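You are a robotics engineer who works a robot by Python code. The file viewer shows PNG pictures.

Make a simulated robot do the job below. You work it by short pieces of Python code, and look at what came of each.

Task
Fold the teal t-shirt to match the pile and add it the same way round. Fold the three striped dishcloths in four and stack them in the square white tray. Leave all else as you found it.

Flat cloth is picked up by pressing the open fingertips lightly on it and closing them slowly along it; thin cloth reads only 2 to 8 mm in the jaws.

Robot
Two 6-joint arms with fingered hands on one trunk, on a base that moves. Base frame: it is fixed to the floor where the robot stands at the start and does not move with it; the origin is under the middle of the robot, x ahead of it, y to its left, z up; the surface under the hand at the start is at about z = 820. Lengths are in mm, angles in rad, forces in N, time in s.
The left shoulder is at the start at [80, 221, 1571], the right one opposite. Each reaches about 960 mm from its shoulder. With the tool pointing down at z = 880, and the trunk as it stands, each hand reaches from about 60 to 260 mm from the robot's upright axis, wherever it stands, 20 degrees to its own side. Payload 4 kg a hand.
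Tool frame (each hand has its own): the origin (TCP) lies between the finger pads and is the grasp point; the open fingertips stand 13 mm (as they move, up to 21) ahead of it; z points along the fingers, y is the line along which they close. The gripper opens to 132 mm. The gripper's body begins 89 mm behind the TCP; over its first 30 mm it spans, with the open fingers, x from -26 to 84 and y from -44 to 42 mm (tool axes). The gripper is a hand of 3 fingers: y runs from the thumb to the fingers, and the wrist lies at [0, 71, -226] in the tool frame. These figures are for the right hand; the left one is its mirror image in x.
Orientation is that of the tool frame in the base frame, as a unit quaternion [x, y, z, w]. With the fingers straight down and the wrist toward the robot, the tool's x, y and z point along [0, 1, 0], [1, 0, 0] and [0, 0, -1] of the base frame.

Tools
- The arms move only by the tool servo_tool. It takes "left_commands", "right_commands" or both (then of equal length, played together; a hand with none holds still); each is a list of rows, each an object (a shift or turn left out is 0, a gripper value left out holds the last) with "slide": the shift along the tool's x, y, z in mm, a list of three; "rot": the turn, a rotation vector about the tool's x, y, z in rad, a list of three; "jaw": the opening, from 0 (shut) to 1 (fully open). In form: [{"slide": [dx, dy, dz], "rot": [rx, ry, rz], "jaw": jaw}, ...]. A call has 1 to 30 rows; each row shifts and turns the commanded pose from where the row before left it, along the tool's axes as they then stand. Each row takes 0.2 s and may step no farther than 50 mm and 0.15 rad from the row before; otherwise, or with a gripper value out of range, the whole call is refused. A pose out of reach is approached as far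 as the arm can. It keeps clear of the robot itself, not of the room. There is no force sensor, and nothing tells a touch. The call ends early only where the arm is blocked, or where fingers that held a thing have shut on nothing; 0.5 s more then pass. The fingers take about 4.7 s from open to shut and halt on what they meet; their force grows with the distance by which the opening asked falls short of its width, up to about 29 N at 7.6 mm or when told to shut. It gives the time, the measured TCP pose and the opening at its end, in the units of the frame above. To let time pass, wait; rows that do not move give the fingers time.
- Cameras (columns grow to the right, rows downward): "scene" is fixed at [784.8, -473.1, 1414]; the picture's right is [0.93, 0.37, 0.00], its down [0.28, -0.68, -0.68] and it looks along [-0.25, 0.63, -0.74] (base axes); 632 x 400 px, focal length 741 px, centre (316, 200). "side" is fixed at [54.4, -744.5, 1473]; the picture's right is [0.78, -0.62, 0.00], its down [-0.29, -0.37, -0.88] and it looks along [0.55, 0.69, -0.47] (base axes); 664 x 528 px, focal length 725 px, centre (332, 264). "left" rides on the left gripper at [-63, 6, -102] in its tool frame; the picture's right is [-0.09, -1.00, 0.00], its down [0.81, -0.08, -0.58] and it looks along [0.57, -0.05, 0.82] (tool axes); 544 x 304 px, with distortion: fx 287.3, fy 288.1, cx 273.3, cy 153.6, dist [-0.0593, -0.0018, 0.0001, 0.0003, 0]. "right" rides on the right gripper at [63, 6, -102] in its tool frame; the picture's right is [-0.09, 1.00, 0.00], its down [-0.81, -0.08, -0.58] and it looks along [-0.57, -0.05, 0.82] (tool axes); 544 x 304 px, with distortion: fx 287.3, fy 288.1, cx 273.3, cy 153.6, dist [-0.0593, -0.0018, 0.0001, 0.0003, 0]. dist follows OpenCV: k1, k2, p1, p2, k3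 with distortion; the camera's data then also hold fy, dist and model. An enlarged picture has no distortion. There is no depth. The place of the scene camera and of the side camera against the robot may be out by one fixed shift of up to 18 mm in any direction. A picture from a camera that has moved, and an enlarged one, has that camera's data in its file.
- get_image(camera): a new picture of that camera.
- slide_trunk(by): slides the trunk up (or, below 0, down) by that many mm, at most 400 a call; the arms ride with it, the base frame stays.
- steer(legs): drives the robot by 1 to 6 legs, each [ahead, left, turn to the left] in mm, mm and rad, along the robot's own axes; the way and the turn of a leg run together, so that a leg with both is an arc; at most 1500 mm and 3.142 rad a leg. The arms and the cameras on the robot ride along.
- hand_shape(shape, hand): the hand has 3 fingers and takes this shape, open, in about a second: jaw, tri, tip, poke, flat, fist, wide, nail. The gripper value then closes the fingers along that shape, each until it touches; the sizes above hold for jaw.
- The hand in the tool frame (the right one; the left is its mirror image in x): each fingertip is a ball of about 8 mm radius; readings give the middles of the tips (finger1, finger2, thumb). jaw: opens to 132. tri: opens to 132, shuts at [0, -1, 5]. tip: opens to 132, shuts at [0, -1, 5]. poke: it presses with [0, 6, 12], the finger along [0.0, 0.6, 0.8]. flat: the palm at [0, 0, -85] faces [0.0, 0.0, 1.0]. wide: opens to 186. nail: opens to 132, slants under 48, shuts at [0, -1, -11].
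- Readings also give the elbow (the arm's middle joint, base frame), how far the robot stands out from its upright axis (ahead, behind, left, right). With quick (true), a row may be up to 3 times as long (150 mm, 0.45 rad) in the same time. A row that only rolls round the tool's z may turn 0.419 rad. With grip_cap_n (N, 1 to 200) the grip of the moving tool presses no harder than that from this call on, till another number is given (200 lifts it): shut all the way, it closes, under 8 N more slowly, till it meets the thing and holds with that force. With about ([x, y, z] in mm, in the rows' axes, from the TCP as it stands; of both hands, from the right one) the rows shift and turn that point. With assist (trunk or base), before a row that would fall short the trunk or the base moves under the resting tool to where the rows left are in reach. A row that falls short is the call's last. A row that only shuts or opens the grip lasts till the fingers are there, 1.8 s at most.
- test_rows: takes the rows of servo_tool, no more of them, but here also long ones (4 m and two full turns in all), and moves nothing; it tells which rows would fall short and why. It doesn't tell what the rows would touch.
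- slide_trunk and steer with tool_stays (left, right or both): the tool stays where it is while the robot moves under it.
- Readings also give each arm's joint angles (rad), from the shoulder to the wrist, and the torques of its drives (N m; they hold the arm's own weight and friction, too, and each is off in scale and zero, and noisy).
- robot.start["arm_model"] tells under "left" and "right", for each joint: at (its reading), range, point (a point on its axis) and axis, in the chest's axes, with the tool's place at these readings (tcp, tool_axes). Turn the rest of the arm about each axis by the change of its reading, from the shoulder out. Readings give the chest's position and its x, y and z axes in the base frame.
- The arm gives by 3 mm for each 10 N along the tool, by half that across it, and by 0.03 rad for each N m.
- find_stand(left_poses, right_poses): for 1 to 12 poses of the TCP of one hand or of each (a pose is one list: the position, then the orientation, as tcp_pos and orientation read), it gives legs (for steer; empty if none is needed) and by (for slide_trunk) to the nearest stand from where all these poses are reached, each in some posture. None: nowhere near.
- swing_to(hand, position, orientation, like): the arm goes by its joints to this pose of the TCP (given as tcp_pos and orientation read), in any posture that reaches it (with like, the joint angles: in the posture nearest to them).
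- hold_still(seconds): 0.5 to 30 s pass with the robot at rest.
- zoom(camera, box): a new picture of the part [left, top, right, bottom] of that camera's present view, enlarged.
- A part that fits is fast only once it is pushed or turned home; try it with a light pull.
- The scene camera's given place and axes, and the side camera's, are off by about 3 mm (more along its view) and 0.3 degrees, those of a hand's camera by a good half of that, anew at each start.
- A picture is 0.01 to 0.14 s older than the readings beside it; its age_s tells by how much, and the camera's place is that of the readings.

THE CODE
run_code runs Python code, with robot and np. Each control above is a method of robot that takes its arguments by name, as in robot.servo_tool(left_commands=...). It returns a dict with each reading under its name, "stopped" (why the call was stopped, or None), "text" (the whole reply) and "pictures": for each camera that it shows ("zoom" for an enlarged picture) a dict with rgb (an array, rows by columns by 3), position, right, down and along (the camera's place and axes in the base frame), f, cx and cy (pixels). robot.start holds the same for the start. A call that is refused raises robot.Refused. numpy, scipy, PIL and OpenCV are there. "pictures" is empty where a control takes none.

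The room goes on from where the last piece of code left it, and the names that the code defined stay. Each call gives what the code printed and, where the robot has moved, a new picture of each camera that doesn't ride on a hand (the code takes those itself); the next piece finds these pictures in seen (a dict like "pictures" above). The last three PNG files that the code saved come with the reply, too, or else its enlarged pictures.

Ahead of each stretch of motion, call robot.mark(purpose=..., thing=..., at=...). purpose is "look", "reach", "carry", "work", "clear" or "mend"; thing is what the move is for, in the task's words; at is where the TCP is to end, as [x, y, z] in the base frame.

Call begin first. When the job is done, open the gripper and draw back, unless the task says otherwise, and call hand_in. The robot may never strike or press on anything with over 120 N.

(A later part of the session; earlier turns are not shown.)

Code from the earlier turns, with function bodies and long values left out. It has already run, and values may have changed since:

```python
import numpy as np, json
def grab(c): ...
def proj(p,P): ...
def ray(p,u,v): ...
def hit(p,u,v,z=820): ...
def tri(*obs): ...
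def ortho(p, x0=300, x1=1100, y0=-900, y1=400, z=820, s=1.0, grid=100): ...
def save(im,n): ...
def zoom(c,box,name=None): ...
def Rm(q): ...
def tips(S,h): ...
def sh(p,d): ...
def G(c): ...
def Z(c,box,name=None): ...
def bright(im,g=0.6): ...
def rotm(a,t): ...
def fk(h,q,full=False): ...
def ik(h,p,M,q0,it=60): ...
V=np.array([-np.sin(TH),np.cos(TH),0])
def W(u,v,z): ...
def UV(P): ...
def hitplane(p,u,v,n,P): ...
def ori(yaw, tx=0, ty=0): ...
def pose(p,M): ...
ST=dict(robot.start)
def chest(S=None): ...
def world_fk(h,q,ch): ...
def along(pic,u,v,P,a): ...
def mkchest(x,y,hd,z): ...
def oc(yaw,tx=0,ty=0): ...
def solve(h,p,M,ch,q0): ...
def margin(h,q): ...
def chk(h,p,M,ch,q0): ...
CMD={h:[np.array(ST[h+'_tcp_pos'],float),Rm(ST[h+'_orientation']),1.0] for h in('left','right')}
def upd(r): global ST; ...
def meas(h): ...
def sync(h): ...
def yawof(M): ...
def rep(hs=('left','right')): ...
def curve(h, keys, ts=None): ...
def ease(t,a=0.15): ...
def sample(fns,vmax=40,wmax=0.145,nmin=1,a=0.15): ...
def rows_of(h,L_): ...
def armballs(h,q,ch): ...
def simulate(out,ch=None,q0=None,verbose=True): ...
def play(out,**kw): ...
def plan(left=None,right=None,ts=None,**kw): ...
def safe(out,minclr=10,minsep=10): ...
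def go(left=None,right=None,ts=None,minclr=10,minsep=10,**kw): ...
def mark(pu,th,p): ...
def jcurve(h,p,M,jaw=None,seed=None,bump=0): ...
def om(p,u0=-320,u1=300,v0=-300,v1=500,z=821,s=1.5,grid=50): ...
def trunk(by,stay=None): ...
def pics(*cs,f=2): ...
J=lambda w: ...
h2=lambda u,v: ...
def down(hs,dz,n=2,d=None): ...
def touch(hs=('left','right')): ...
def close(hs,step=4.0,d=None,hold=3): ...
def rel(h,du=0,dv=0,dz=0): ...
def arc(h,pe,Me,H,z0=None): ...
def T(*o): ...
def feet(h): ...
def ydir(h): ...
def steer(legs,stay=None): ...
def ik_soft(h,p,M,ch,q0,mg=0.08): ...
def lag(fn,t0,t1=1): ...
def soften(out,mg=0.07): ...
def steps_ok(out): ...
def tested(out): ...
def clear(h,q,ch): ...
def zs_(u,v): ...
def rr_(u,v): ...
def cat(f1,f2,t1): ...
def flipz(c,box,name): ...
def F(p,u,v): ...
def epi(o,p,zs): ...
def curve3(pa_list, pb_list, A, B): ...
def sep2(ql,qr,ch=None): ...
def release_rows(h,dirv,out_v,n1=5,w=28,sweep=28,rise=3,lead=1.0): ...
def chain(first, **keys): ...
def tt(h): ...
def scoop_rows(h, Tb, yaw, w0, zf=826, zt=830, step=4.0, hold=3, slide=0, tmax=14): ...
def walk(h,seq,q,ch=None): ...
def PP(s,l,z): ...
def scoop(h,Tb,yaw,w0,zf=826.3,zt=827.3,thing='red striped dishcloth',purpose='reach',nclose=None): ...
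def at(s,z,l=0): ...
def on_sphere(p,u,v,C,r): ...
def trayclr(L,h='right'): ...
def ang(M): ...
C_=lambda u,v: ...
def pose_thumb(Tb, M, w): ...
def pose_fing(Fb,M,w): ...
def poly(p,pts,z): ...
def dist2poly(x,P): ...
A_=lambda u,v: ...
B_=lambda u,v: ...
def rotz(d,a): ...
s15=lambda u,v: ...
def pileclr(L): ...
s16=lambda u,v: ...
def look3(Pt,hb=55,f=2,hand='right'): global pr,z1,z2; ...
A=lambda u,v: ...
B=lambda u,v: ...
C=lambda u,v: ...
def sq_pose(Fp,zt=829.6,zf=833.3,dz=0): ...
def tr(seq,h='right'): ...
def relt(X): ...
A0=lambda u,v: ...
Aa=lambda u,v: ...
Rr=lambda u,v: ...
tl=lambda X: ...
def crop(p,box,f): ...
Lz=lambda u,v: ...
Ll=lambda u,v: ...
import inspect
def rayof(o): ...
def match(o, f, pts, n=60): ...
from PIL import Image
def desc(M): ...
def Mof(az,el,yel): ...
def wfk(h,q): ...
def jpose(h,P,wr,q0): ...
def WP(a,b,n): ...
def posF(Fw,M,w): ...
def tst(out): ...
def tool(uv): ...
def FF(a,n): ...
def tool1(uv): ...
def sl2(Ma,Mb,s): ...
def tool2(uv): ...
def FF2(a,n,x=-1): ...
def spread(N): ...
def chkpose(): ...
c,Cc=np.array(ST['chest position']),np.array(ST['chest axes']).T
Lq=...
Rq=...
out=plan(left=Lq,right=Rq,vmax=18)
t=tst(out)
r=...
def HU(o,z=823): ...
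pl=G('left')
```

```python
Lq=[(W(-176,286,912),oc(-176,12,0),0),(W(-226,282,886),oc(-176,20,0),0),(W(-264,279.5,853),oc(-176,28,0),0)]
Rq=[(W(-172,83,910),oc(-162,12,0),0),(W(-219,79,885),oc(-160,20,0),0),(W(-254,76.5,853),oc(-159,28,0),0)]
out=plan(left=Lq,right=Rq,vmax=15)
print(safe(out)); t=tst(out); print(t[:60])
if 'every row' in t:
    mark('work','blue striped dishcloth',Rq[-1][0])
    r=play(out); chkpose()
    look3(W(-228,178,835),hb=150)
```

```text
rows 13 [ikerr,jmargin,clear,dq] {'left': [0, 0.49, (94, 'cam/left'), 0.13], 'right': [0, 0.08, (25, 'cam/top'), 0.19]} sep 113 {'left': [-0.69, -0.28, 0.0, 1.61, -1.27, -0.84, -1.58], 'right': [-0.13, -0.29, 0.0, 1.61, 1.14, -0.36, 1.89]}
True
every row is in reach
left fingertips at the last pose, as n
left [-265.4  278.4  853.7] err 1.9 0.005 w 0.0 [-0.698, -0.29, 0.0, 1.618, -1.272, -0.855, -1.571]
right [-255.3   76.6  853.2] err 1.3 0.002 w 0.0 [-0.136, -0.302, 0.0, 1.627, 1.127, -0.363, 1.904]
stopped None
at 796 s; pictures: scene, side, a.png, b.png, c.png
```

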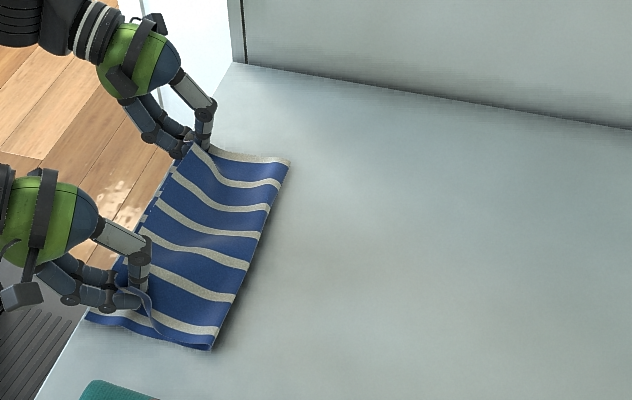

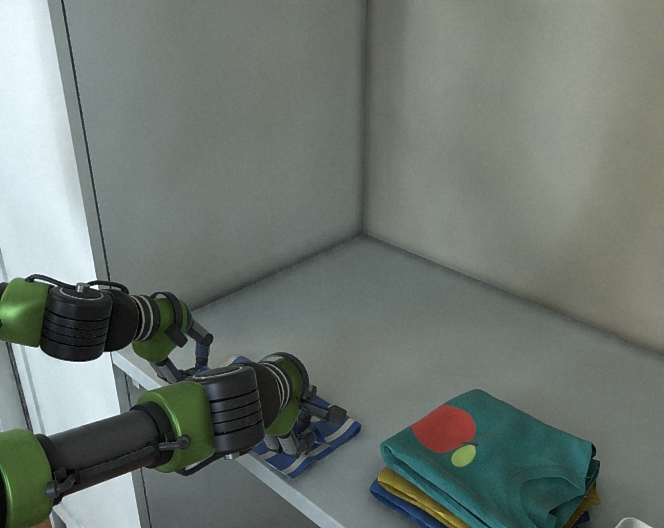

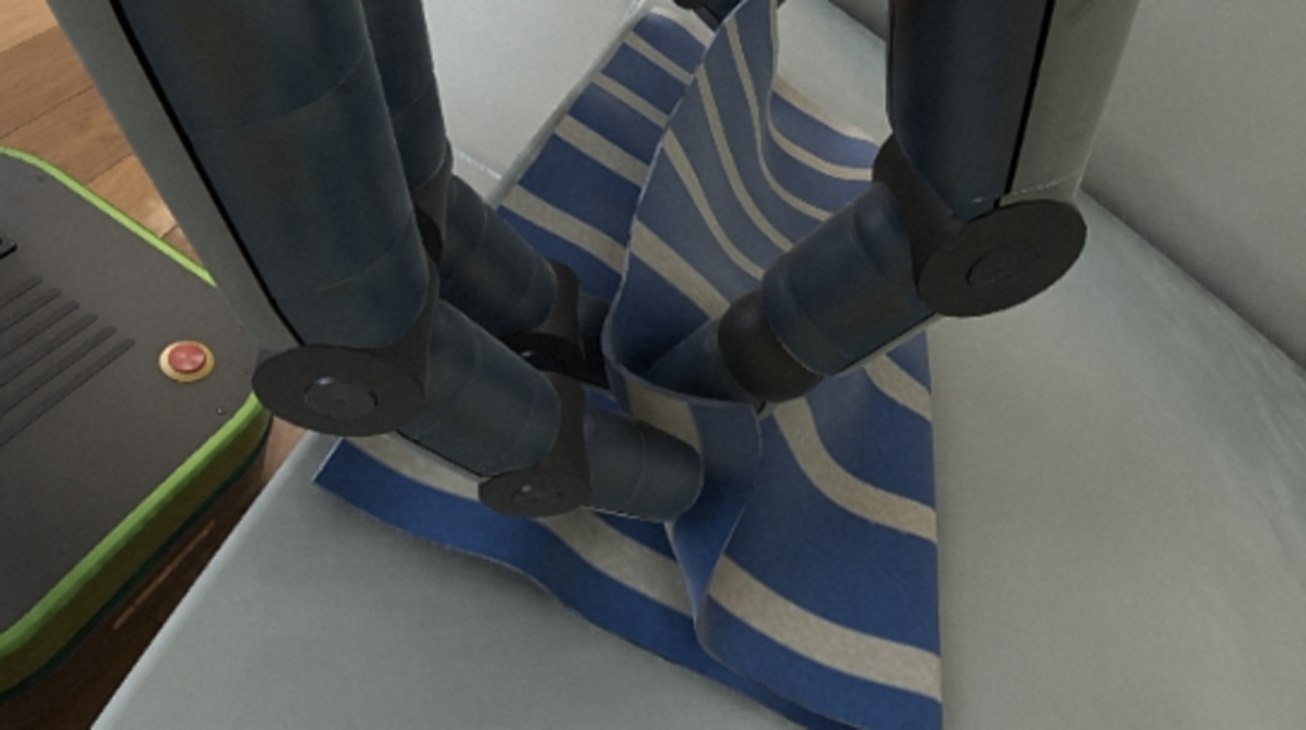

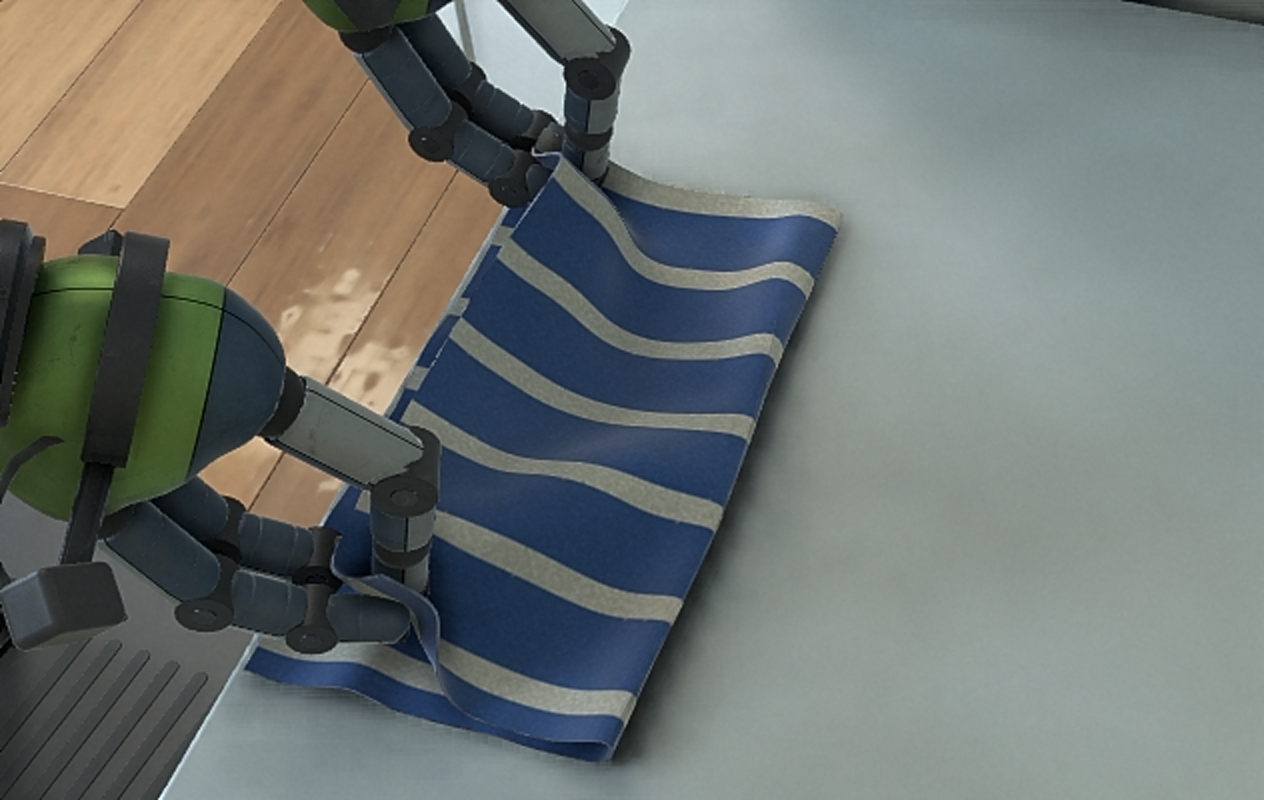

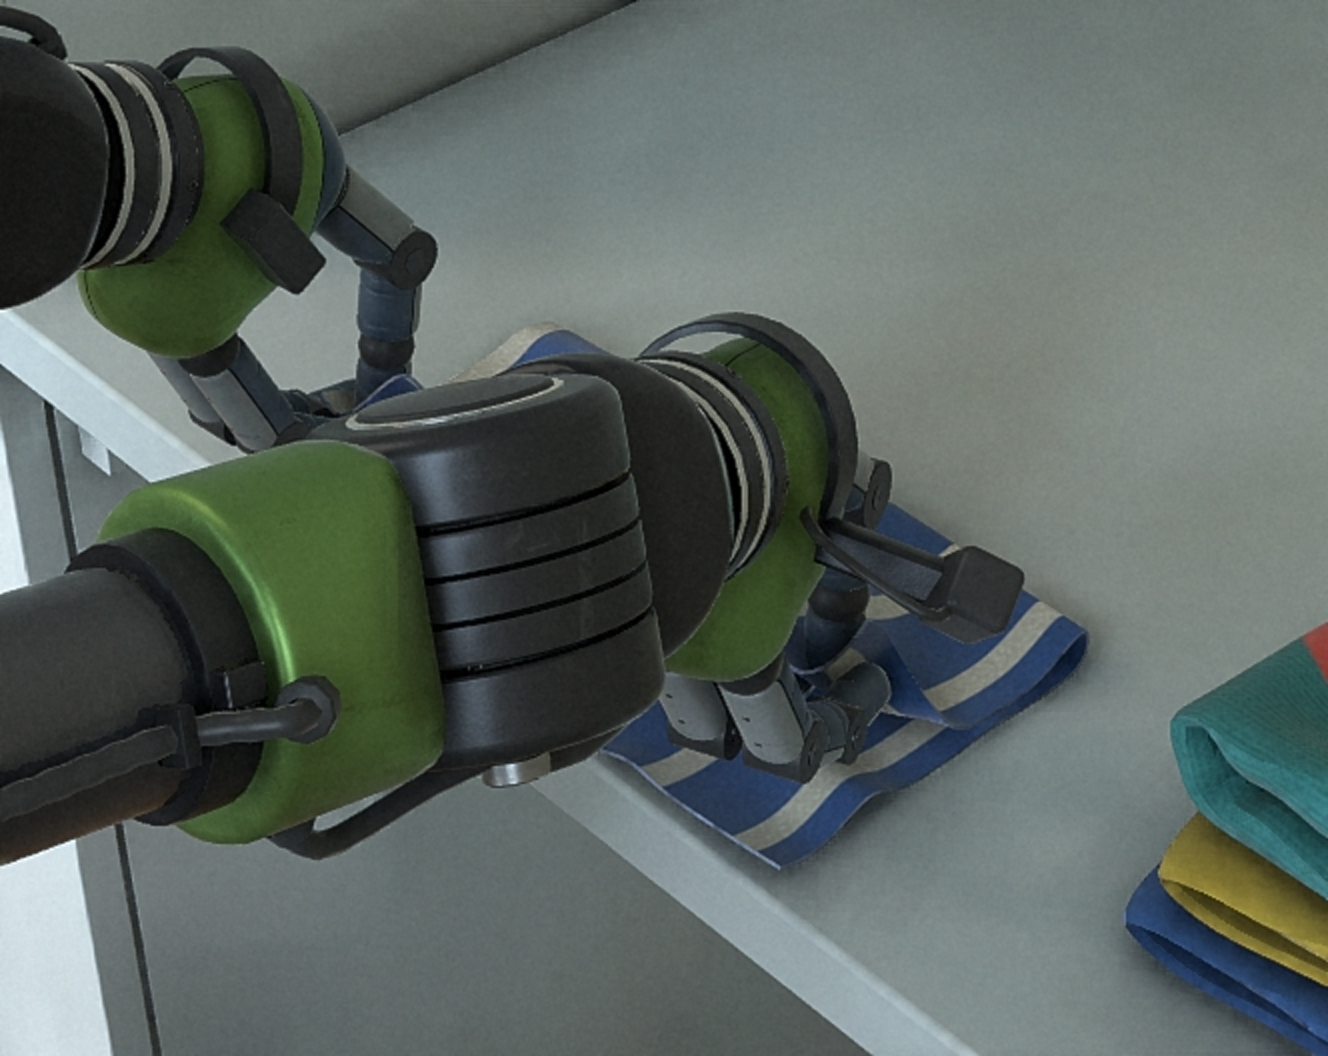

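```python
def U(o,z): return UV(hit(o[0],o[1],o[2],z))
print('NR',T(A(313,483),B(244,668),C(779,869)))
print('crestR',T(B(614,750),C(1087,638)), U(B(614,750),826))
print('crestL',U(B(843,214),827),U(C(545,321),830),T(B(838,210),C(545,321)))
for p in [(812,292),(781,358),(753,438),(720,528),(678,620),(631,718)]: print('crest',U(B(*p),826))
print('near b2,b3,b4',U(B(494,235),823),U(B(454,306),823),U(B(409,377),823))
print('near by A',U(A(622,42),823),U(A(592,82),823),U(A(556,133),823),U(A(498,205),823))
print('top hem b5',T(A(632,232),B(408,411)),'b4',T(A(666,135),B(456,328)),'b3',T(A(700,72),B(503,246)),'b2',T(A(729,22),B(558,168)))
print('TR',T(A(753,405),B(402,585)))
for h in ('left','right'):
    L_=release_rows(h,np.array(W(-1,0,0))-np.array(W(0,0,0)),np.array([0,0,0.]),sweep=22) if False else None
import dis
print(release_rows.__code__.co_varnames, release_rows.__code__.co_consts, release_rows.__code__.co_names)
```

```text
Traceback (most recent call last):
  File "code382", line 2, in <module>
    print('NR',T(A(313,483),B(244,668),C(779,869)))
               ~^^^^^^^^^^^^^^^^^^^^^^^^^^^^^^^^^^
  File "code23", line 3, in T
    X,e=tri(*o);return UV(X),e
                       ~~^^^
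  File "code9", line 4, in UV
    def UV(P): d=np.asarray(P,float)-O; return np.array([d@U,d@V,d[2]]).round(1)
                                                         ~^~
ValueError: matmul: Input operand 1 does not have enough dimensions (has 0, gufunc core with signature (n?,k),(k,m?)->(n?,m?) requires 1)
at 796 s; pictures: none, as the robot has not moved
```

```python
U=np.cross(V,[0,0,1.]); print(U,V,W(-200,272,1096))
def HU(o,z): return UV(hit(o[0],o[1],o[2],z))
print('NR',T(A(313,483),B(244,668),C(779,869)))
print('crestR',T(B(614,750),C(1087,638)), HU(B(614,750),826))
print('crestL',HU(B(843,214),827),HU(C(545,321),830),T(B(838,210),C(545,321)))
for p in [(812,292),(781,358),(753,438),(720,528),(678,620),(631,718)]: print('crest',HU(B(*p),826))
print('near b2,b3,b4',HU(B(494,235),823),HU(B(454,306),823),HU(B(409,377),823))
print('near by A',HU(A(622,42),823),HU(A(592,82),823),HU(A(556,133),823),HU(A(498,205),823))
print('top hem b5',T(A(632,232),B(408,411)),'b4',T(A(666,135),B(456,328)),'b3',T(A(700,72),B(503,246)),'b2',T(A(729,22),B(558,168)))
print('TR',T(A(753,405),B(402,585)))
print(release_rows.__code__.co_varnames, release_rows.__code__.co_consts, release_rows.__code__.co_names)
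import dis; dis.dis(release_rows)
```

```text
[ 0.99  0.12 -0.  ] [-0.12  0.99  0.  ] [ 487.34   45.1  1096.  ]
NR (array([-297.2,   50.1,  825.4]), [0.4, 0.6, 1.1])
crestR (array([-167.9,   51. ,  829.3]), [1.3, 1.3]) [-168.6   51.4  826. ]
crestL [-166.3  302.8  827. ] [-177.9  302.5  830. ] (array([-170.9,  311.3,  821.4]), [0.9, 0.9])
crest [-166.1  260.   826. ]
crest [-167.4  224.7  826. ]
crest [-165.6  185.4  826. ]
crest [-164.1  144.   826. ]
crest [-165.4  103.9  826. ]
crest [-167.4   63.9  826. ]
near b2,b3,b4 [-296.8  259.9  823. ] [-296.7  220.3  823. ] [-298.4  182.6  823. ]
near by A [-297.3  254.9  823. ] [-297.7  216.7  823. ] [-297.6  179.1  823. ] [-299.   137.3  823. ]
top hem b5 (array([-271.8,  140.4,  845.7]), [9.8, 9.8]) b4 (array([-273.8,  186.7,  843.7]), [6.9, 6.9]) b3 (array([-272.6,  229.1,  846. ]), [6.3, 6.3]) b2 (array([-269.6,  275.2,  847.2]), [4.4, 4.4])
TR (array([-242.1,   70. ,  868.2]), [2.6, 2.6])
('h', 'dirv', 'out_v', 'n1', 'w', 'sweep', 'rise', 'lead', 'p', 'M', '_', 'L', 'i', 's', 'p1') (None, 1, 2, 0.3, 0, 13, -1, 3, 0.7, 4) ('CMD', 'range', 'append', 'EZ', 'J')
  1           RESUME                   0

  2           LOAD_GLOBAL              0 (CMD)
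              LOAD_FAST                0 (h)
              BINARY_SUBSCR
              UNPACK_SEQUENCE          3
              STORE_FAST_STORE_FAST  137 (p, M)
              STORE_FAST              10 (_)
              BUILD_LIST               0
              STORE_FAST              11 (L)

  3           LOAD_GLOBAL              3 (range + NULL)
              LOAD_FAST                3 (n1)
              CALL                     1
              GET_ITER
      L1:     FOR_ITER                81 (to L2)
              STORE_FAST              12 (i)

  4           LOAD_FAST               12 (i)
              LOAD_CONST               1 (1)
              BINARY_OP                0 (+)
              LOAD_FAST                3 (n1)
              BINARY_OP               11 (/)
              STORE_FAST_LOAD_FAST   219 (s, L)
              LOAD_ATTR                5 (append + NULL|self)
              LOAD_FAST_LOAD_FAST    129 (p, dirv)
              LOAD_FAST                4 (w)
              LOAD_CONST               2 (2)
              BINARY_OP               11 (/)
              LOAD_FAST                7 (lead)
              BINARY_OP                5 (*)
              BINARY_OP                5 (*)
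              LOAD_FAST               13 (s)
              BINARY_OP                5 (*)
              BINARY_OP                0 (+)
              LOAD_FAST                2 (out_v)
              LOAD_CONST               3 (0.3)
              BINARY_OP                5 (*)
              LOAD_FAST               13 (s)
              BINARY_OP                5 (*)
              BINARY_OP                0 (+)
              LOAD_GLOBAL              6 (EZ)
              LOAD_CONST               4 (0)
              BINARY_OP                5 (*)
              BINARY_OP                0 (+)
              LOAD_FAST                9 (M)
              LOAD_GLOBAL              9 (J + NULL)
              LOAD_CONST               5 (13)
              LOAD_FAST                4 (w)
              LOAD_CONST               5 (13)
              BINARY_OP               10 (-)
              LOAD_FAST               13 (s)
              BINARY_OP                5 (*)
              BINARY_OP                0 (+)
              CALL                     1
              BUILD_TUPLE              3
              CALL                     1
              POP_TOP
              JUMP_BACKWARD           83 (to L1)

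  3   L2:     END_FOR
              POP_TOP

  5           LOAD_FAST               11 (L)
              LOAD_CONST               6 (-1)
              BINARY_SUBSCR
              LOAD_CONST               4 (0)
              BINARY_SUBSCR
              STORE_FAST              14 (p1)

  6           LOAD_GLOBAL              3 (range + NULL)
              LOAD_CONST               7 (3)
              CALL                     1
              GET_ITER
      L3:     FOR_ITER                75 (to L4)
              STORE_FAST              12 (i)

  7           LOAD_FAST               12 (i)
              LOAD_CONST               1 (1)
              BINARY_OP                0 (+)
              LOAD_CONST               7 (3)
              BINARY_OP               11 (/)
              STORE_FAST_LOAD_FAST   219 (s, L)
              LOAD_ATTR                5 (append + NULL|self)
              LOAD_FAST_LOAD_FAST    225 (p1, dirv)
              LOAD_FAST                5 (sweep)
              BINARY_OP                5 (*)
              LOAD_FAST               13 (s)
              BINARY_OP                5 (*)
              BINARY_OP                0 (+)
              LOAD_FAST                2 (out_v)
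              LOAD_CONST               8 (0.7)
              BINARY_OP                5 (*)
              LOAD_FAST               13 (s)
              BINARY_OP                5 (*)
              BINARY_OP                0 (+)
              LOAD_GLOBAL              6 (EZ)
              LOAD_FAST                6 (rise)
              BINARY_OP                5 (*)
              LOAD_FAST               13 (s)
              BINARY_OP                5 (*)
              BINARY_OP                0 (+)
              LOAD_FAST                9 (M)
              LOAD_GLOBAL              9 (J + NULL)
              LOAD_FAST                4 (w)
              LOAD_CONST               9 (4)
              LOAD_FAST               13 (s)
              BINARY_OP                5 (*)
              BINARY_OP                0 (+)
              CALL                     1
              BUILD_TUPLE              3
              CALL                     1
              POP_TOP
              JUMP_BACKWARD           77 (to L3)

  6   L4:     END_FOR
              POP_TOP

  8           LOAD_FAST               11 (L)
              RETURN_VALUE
at 796 s; pictures: none, as the robot has not moved
```

```python
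Lq=[(W(-271,279.5,852.5),oc(-176,30.5,0),0),(W(-277,279.5,852),oc(-176,33,0),0),(W(-277.5,279.5,852),oc(-176,33,0),0)]
Rq=[(W(-262,76.5,852.5),oc(-159,30.5,0),0),(W(-268.5,76,852),oc(-159,33,0),0),(W(-269,76,852),oc(-159,33,0),0)]
old={h:list(CMD[h]) for h in CMD}
CMD['left']=list(Lq[-1]); CMD['right']=list(Rq[-1])
Lr=release_rows('left',-U,V*4,sweep=26); Rr_=release_rows('right',-U,-V*10,sweep=32)
for h in old: CMD[h]=old[h]
out={'left':Lq+Lr,'right':Rq+Rr_}
print([ (UV(p[0]),round(p[2]*132)) for p in out['right']])
print(safe(out)); t=tst(out); print(t[:200])
if 'every row' in t:
    mark('work','blue striped dishcloth',Rq[-1][0])
    r=play(out); chkpose()
    look3(W(-240,178,835),hb=150)
```

```text
[(array([-262. ,   76.5,  852.5]), 0), (array([-268.5,   76. ,  852. ]), 0), (array([-269.,   76.,  852.]), 0), (array([-271.8,   75.4,  852. ]), 16), (array([-274.6,   74.8,  852. ]), 19), (array([-277.4,   74.2,  852. ]), 22), (array([-280.2,   73.6,  852. ]), 25), (array([-283.,   73.,  852.]), 28), (array([-293.7,   70.7,  853. ]), 29), (array([-304.3,   68.3,  854. ]), 31), (array([-315.,   66.,  855.]), 32)]
rows 11 [ikerr,jmargin,clear,dq] {'left': [0, 0.78, (97, 'cam/top'), 0.08], 'right': [0, 0.7, (19, 'cam/top'), 0.21]} sep 134 {'left': [-0.91, -0.38, 0.0, 1.63, -1.4, -1.04, -1.38], 'right': [-0.05, -0.46, 0.0, 1.68, 1.61, -0.42, 1.39]}
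True
every row is in reach
left fingertips at the last pose, as now bent (base frame): [[367.0, 52.0, 850.0], [371.0, 29.0, 848.0], [371.0, 41.0, 854.0]]
right fingertips at the last pose, as now bent (bas
left [-318.7  282.4  855.2] err 1.6 0.004 w 31.5 [-0.925, -0.38, 0.0, 1.637, -1.403, -1.065, -1.367]
right [-315.8   65.2  854.4] err 1.3 0.002 w 30.9 [-0.047, -0.464, 0.0, 1.689, 1.616, -0.426, 1.382]
stopped None
at 799 s; pictures: scene, side, a.png, b.png, c.png
```

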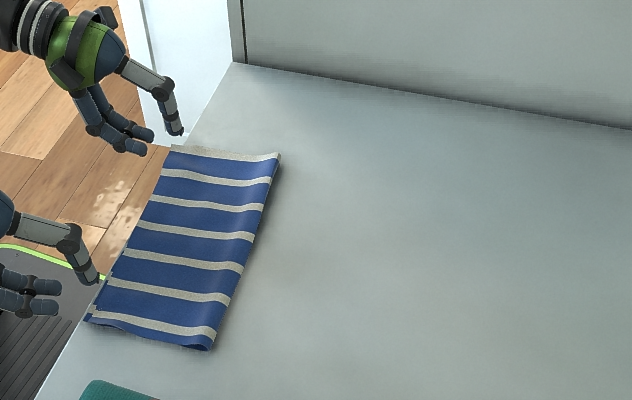

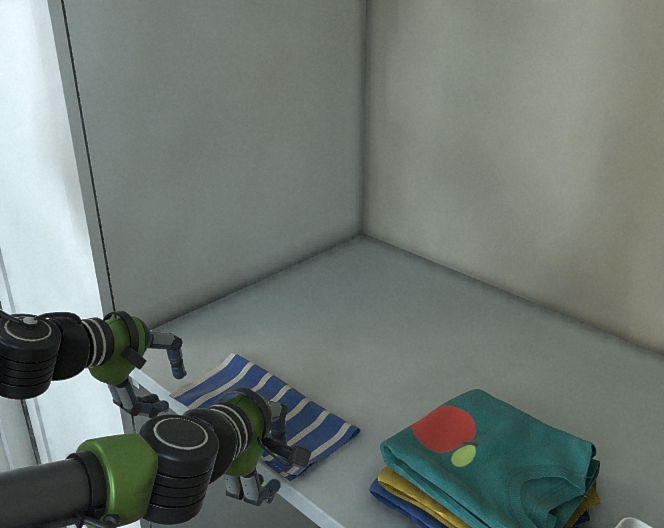

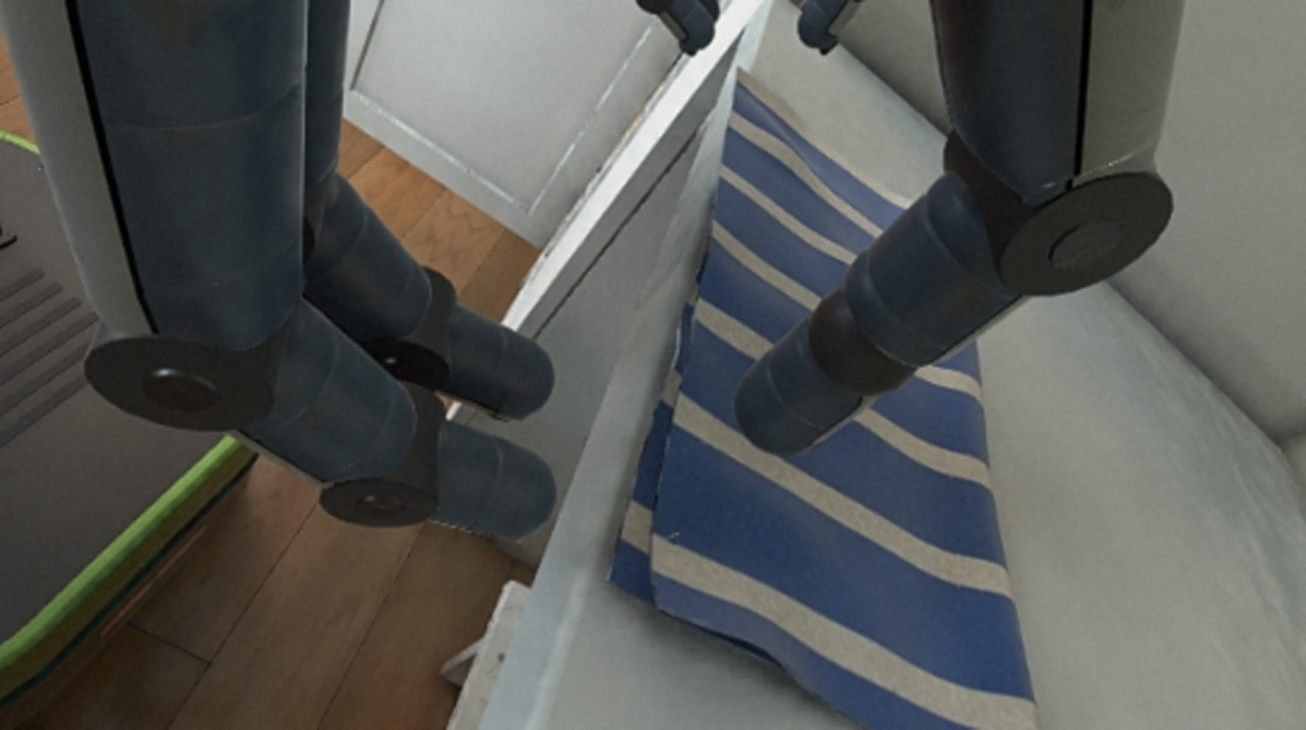

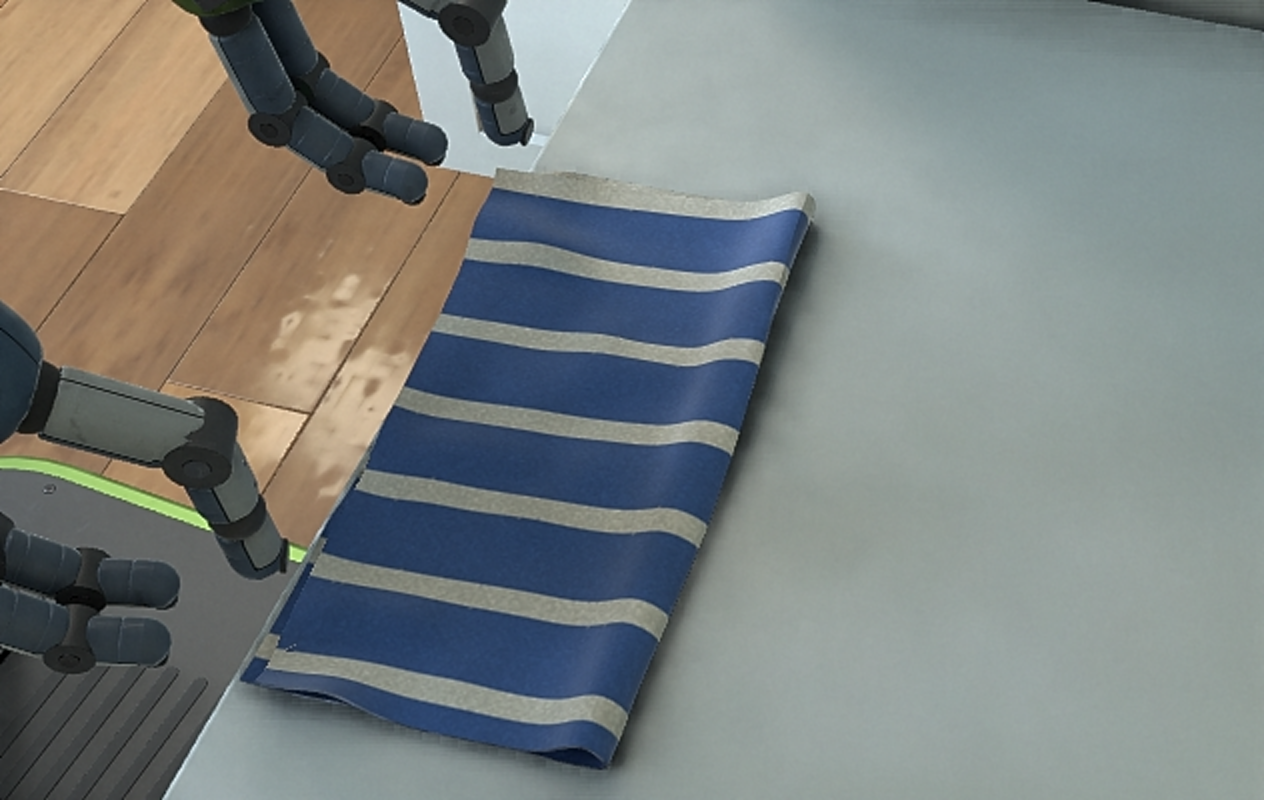

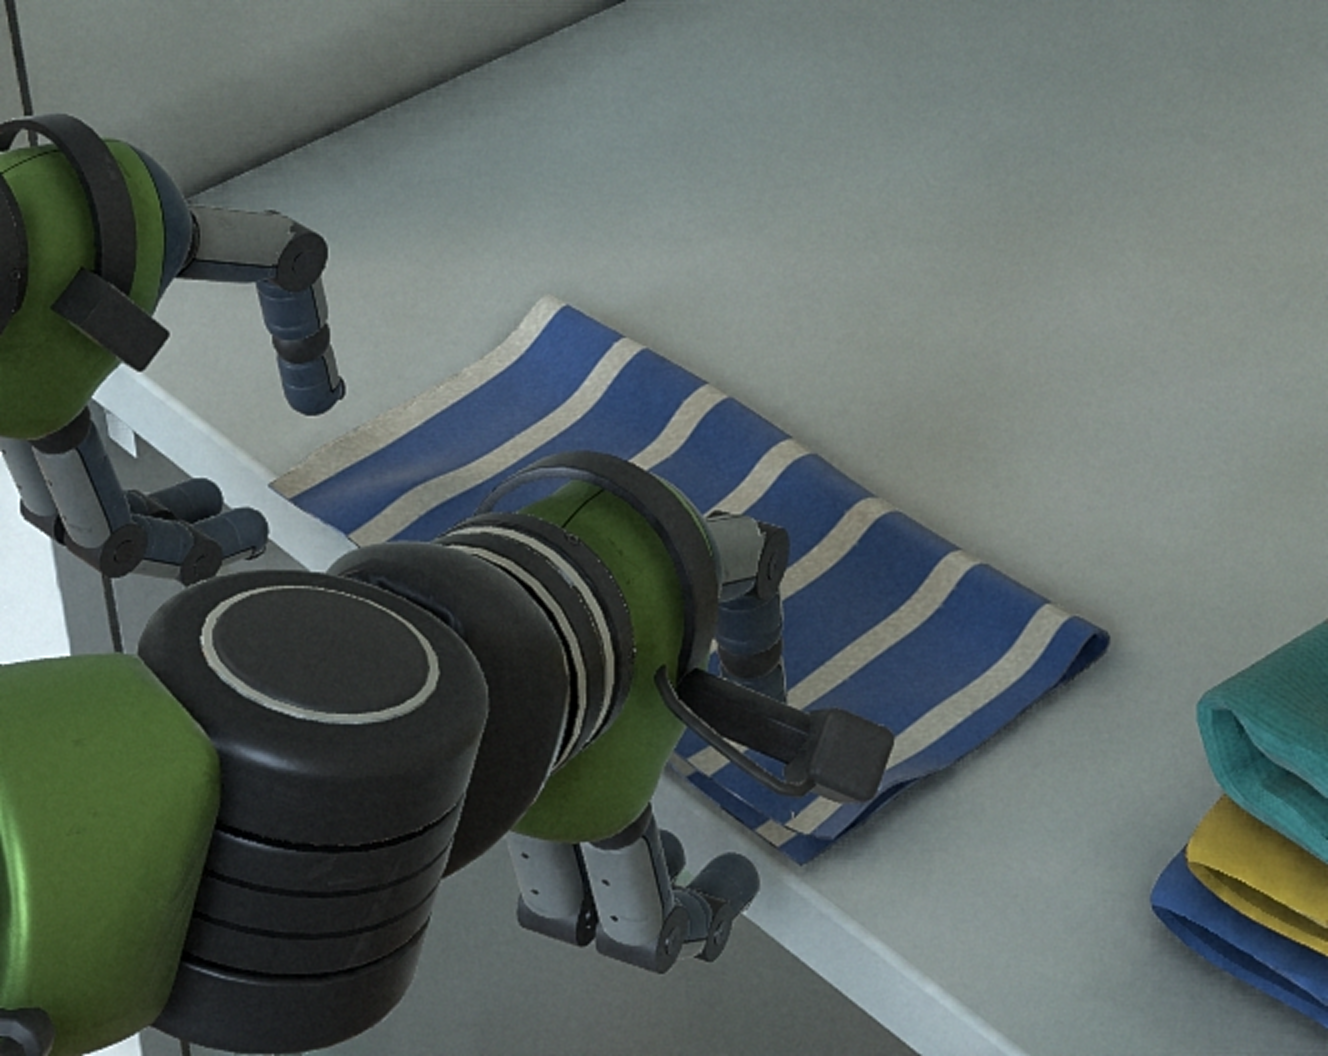

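```python
pl=G('left')
print('NR bottom',T(A(608,580),B(240,680),C(803,866)))
print('NR top',T(A(656,606),B(260,681),C(833,839)))
print('NL top',T(A(738,67),B(496,169),C(269,485)))
print('crestL',T(B(810,194),C(548,295)),HU(B(816,208),828))
print('crestR',T(B(612,762),C(1109,640)))
for p in [(560,171),(620,178),(680,193),(740,198),(790,194)]: print('left edge',HU(B(*p),826))
for p in [(340,690),(400,717),(470,738),(540,752)]: print('right edge',HU(B(*p),826))
Image.fromarray(pl['rgb']).resize((1306,730),Image.LANCZOS).save('a.png')
z1b=Z('scene',[150,130,300,225]) if False else None
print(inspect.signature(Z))
```

```text
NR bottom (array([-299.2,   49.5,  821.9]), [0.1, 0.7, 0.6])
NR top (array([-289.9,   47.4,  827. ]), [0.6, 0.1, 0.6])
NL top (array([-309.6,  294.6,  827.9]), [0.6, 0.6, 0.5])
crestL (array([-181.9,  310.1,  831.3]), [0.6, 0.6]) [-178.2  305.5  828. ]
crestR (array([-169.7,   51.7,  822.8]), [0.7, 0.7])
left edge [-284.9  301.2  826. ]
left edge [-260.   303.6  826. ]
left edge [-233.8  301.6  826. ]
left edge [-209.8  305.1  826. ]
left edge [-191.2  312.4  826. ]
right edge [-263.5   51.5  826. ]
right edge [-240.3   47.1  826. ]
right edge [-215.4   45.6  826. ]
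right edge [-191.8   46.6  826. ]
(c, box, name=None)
at 799 s; pictures: a.png
```

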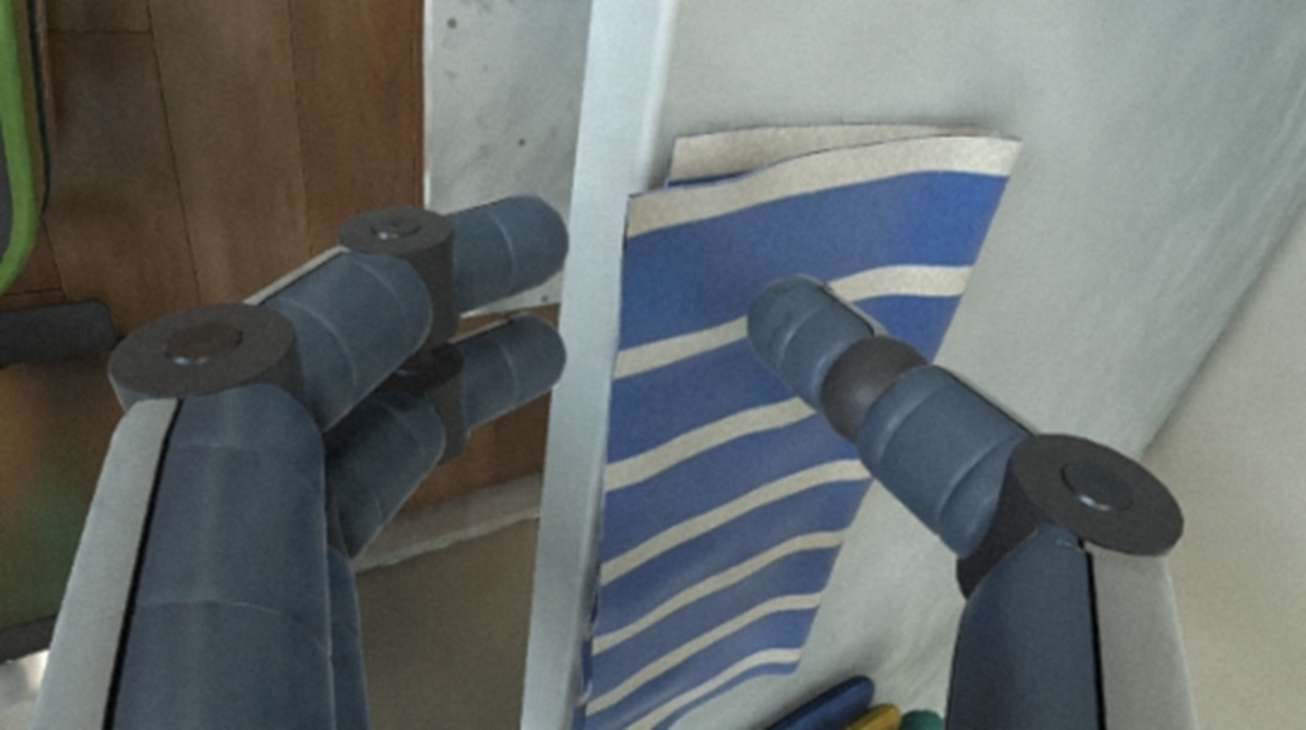

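```python
S_=scoop_rows('right',(-240,313),-92,50,zf=827.6,zt=825.4,slide=50)
print(type(S_),len(S_))
def ft(p,M,j):
    w=j*132
    return UV(p+M@np.array([0,w/2+8,5])),UV(p+M@np.array([0,-w/2-8,4]))
L_=S_ if isinstance(S_,list) else S_[0]
for e in L_: print(UV(e[0]),desc(e[1]),round(e[2]*132),ft(*e))
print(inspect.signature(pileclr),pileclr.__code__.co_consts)
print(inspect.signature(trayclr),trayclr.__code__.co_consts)
```

```text
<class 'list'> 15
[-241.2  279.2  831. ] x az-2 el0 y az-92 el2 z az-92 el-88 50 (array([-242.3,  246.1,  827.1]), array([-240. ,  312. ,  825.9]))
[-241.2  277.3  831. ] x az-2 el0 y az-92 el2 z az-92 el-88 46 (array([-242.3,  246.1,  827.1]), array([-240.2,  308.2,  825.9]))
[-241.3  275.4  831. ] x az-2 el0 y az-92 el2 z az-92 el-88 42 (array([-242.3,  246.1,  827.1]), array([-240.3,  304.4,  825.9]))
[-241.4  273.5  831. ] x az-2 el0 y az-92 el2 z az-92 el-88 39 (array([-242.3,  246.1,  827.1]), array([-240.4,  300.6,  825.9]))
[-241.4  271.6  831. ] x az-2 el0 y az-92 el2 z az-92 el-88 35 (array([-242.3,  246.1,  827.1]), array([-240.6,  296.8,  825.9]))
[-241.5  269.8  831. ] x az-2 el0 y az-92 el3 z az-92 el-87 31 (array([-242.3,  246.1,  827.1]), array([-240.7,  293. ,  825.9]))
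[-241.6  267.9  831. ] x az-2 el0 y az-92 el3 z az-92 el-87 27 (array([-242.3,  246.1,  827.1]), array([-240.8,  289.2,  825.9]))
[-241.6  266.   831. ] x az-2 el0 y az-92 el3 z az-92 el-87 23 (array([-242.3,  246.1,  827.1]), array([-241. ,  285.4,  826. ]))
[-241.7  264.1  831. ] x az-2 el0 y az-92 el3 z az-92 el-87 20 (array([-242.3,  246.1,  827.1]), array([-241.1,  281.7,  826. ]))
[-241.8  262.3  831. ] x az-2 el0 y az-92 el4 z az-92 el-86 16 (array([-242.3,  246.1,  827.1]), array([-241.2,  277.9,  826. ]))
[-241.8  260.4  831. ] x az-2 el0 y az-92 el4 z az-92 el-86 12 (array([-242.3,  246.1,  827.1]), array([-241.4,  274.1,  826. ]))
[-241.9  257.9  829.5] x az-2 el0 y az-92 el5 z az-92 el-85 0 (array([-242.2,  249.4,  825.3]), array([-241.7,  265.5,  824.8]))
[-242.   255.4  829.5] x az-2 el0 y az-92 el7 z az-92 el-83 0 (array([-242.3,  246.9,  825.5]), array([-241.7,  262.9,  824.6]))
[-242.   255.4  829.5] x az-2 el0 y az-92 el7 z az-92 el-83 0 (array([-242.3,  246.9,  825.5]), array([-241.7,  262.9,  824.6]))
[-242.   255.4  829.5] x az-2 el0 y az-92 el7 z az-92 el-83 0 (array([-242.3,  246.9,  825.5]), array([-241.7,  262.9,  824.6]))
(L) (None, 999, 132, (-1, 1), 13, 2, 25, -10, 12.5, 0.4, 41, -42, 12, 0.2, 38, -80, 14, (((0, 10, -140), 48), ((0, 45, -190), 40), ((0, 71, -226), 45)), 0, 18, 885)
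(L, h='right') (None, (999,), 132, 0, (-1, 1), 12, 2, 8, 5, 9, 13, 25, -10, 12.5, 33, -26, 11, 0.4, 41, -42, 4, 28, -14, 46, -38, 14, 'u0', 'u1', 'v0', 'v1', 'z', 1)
at 799 s; pictures: none, as the robot has not moved
```

```python
LL=lambda x,y:(pl,(x+0.5)/2.4-0.5,(y+0.5)/2.4-0.5)
for p in [(676,137),(760,127),(850,124),(940,128)]: print('bottom',HU(LL(*p),822))
for p in [(628,195),(750,172),(850,148),(940,138),(1020,139)]: print('top',HU(LL(*p),827))
print(T(LL(628,195),B(496,169)),T(LL(1020,139),B(810,194)))
S_=scoop_rows('right',(-241,314),-92,50,zf=827.6,zt=825.4,slide=50)
p0,M0,j0=S_[0]
Rq=[(W(-305,120,885),oc(-142,22,0),J(40)),(W(-262,225,885),oc(-108,5,0),J(50)),(p0+np.array([0,0,22.]),M0,J(50)),(p0+np.array([0,0,6.]),M0,J(50))]
Lq=[(W(-345,300,880),oc(-176,31,0),J(32)),(W(-395,335,930),oc(-178,26,0),J(32)),(W(-413,345,945),oc(-178,25,0),J(32)),(W(-413,345,945),oc(-178,25,0),J(32))]
out=plan(left=Lq,right=Rq,vmax=22)
print(safe(out)); t=tst(out); print(t[:200])
```

```text
bottom [-296.8  306.3  822. ]
bottom [-274.2  308.4  822. ]
bottom [-244.7  309.2  822. ]
bottom [-206.9  308.6  822. ]
top [-309.9  296.5  827. ]
top [-278.9  300.   827. ]
top [-248.3  304.9  827. ]
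top [-213.1  307.3  827. ]
top [-171.7  307.2  827. ]
(array([-309.9,  295.9,  826.2]), [0.6, 0.6]) (array([-181.4,  308.7,  832. ]), [0.1, 0.1])
rows 21 [ikerr,jmargin,clear,dq] {'left': [0, 0.41, (119, 'cam/top'), 0.04], 'right': [0, 0.7, (43, 'cam/top'), 0.16]} sep 103 {'left': [-1.13, -0.71, 0.0, 2.15, -1.15, -1.26, -1.57], 'right': [-0.58, 0.26, 0.0, 1.14, 0.64, -1.14, 1.86]}
True
every row is in reach
left fingertips at the last pose, as now bent (base frame): [[245.0, 99.0, 930.0], [249.0, 75.0, 930.0], [290.0, 94.0, 952.0]]
right fingertips at the last pose, as now bent (bas
at 799 s; pictures: scene, side
```

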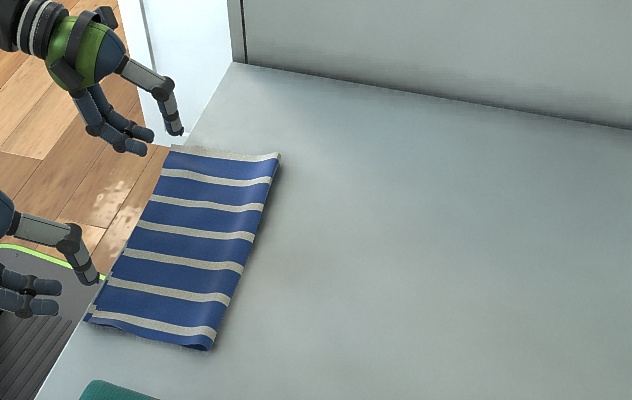

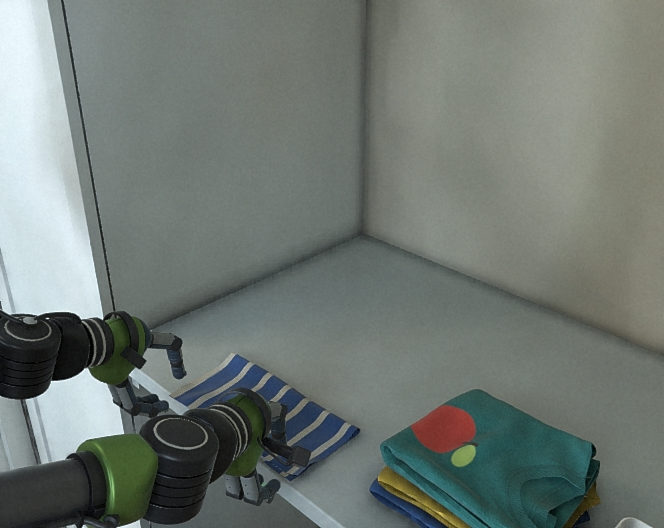

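```python
S_=scoop_rows('right',(-241,318.5),-92,50,zf=827.6,zt=825.4,slide=50)
p0,M0,j0=S_[0]
Rq=[(W(-305,120,885),oc(-142,22,0),J(40)),(W(-262,228,885),oc(-108,5,0),J(50)),(p0+np.array([0,0,24.]),M0,J(50)),(p0+np.array([0,0,10.]),M0,J(50))]
Lq=[(W(-340,300,882),oc(-176,29,0),J(32)),(W(-378,335,935),oc(-174,19,0),J(32)),(W(-390,345,952),oc(-173,16,0),J(32)),(W(-390,345,952),oc(-173,16,0),J(32))]
out=plan(left=Lq,right=Rq,vmax=22)
print(safe(out)); t=tst(out); print(t[:40])
if 'every row' in t:
    mark('reach','blue striped dishcloth',p0)
    r=play(out); chkpose()
    look3(W(-241,285,835),hb=80)
```

```text
rows 21 [ikerr,jmargin,clear,dq] {'left': [0, 0.36, (117, 'thumb/left'), 0.04], 'right': [0, 0.7, (43, 'cam/top'), 0.16]} sep 79 {'left': [-0.82, -0.63, 0.0, 2.21, -0.91, -1.16, -1.88], 'right': [-0.58, 0.27, 0.0, 1.15, 0.64, -1.15, 1.88]}
True
every row is in reach
left fingertips at
left [-391.5  343.4  951.6] err 2.2 0.007 w 31.5 [-0.857, -0.639, 0.0, 2.211, -0.927, -1.187, -1.841]
right [-243.5  284.4  841. ] err 1.3 0.004 w 48.9 [-0.586, 0.248, 0.0, 1.182, 0.639, -1.152, 1.883]
stopped None
at 805 s; pictures: scene, side, a.png, b.png, c.png
```

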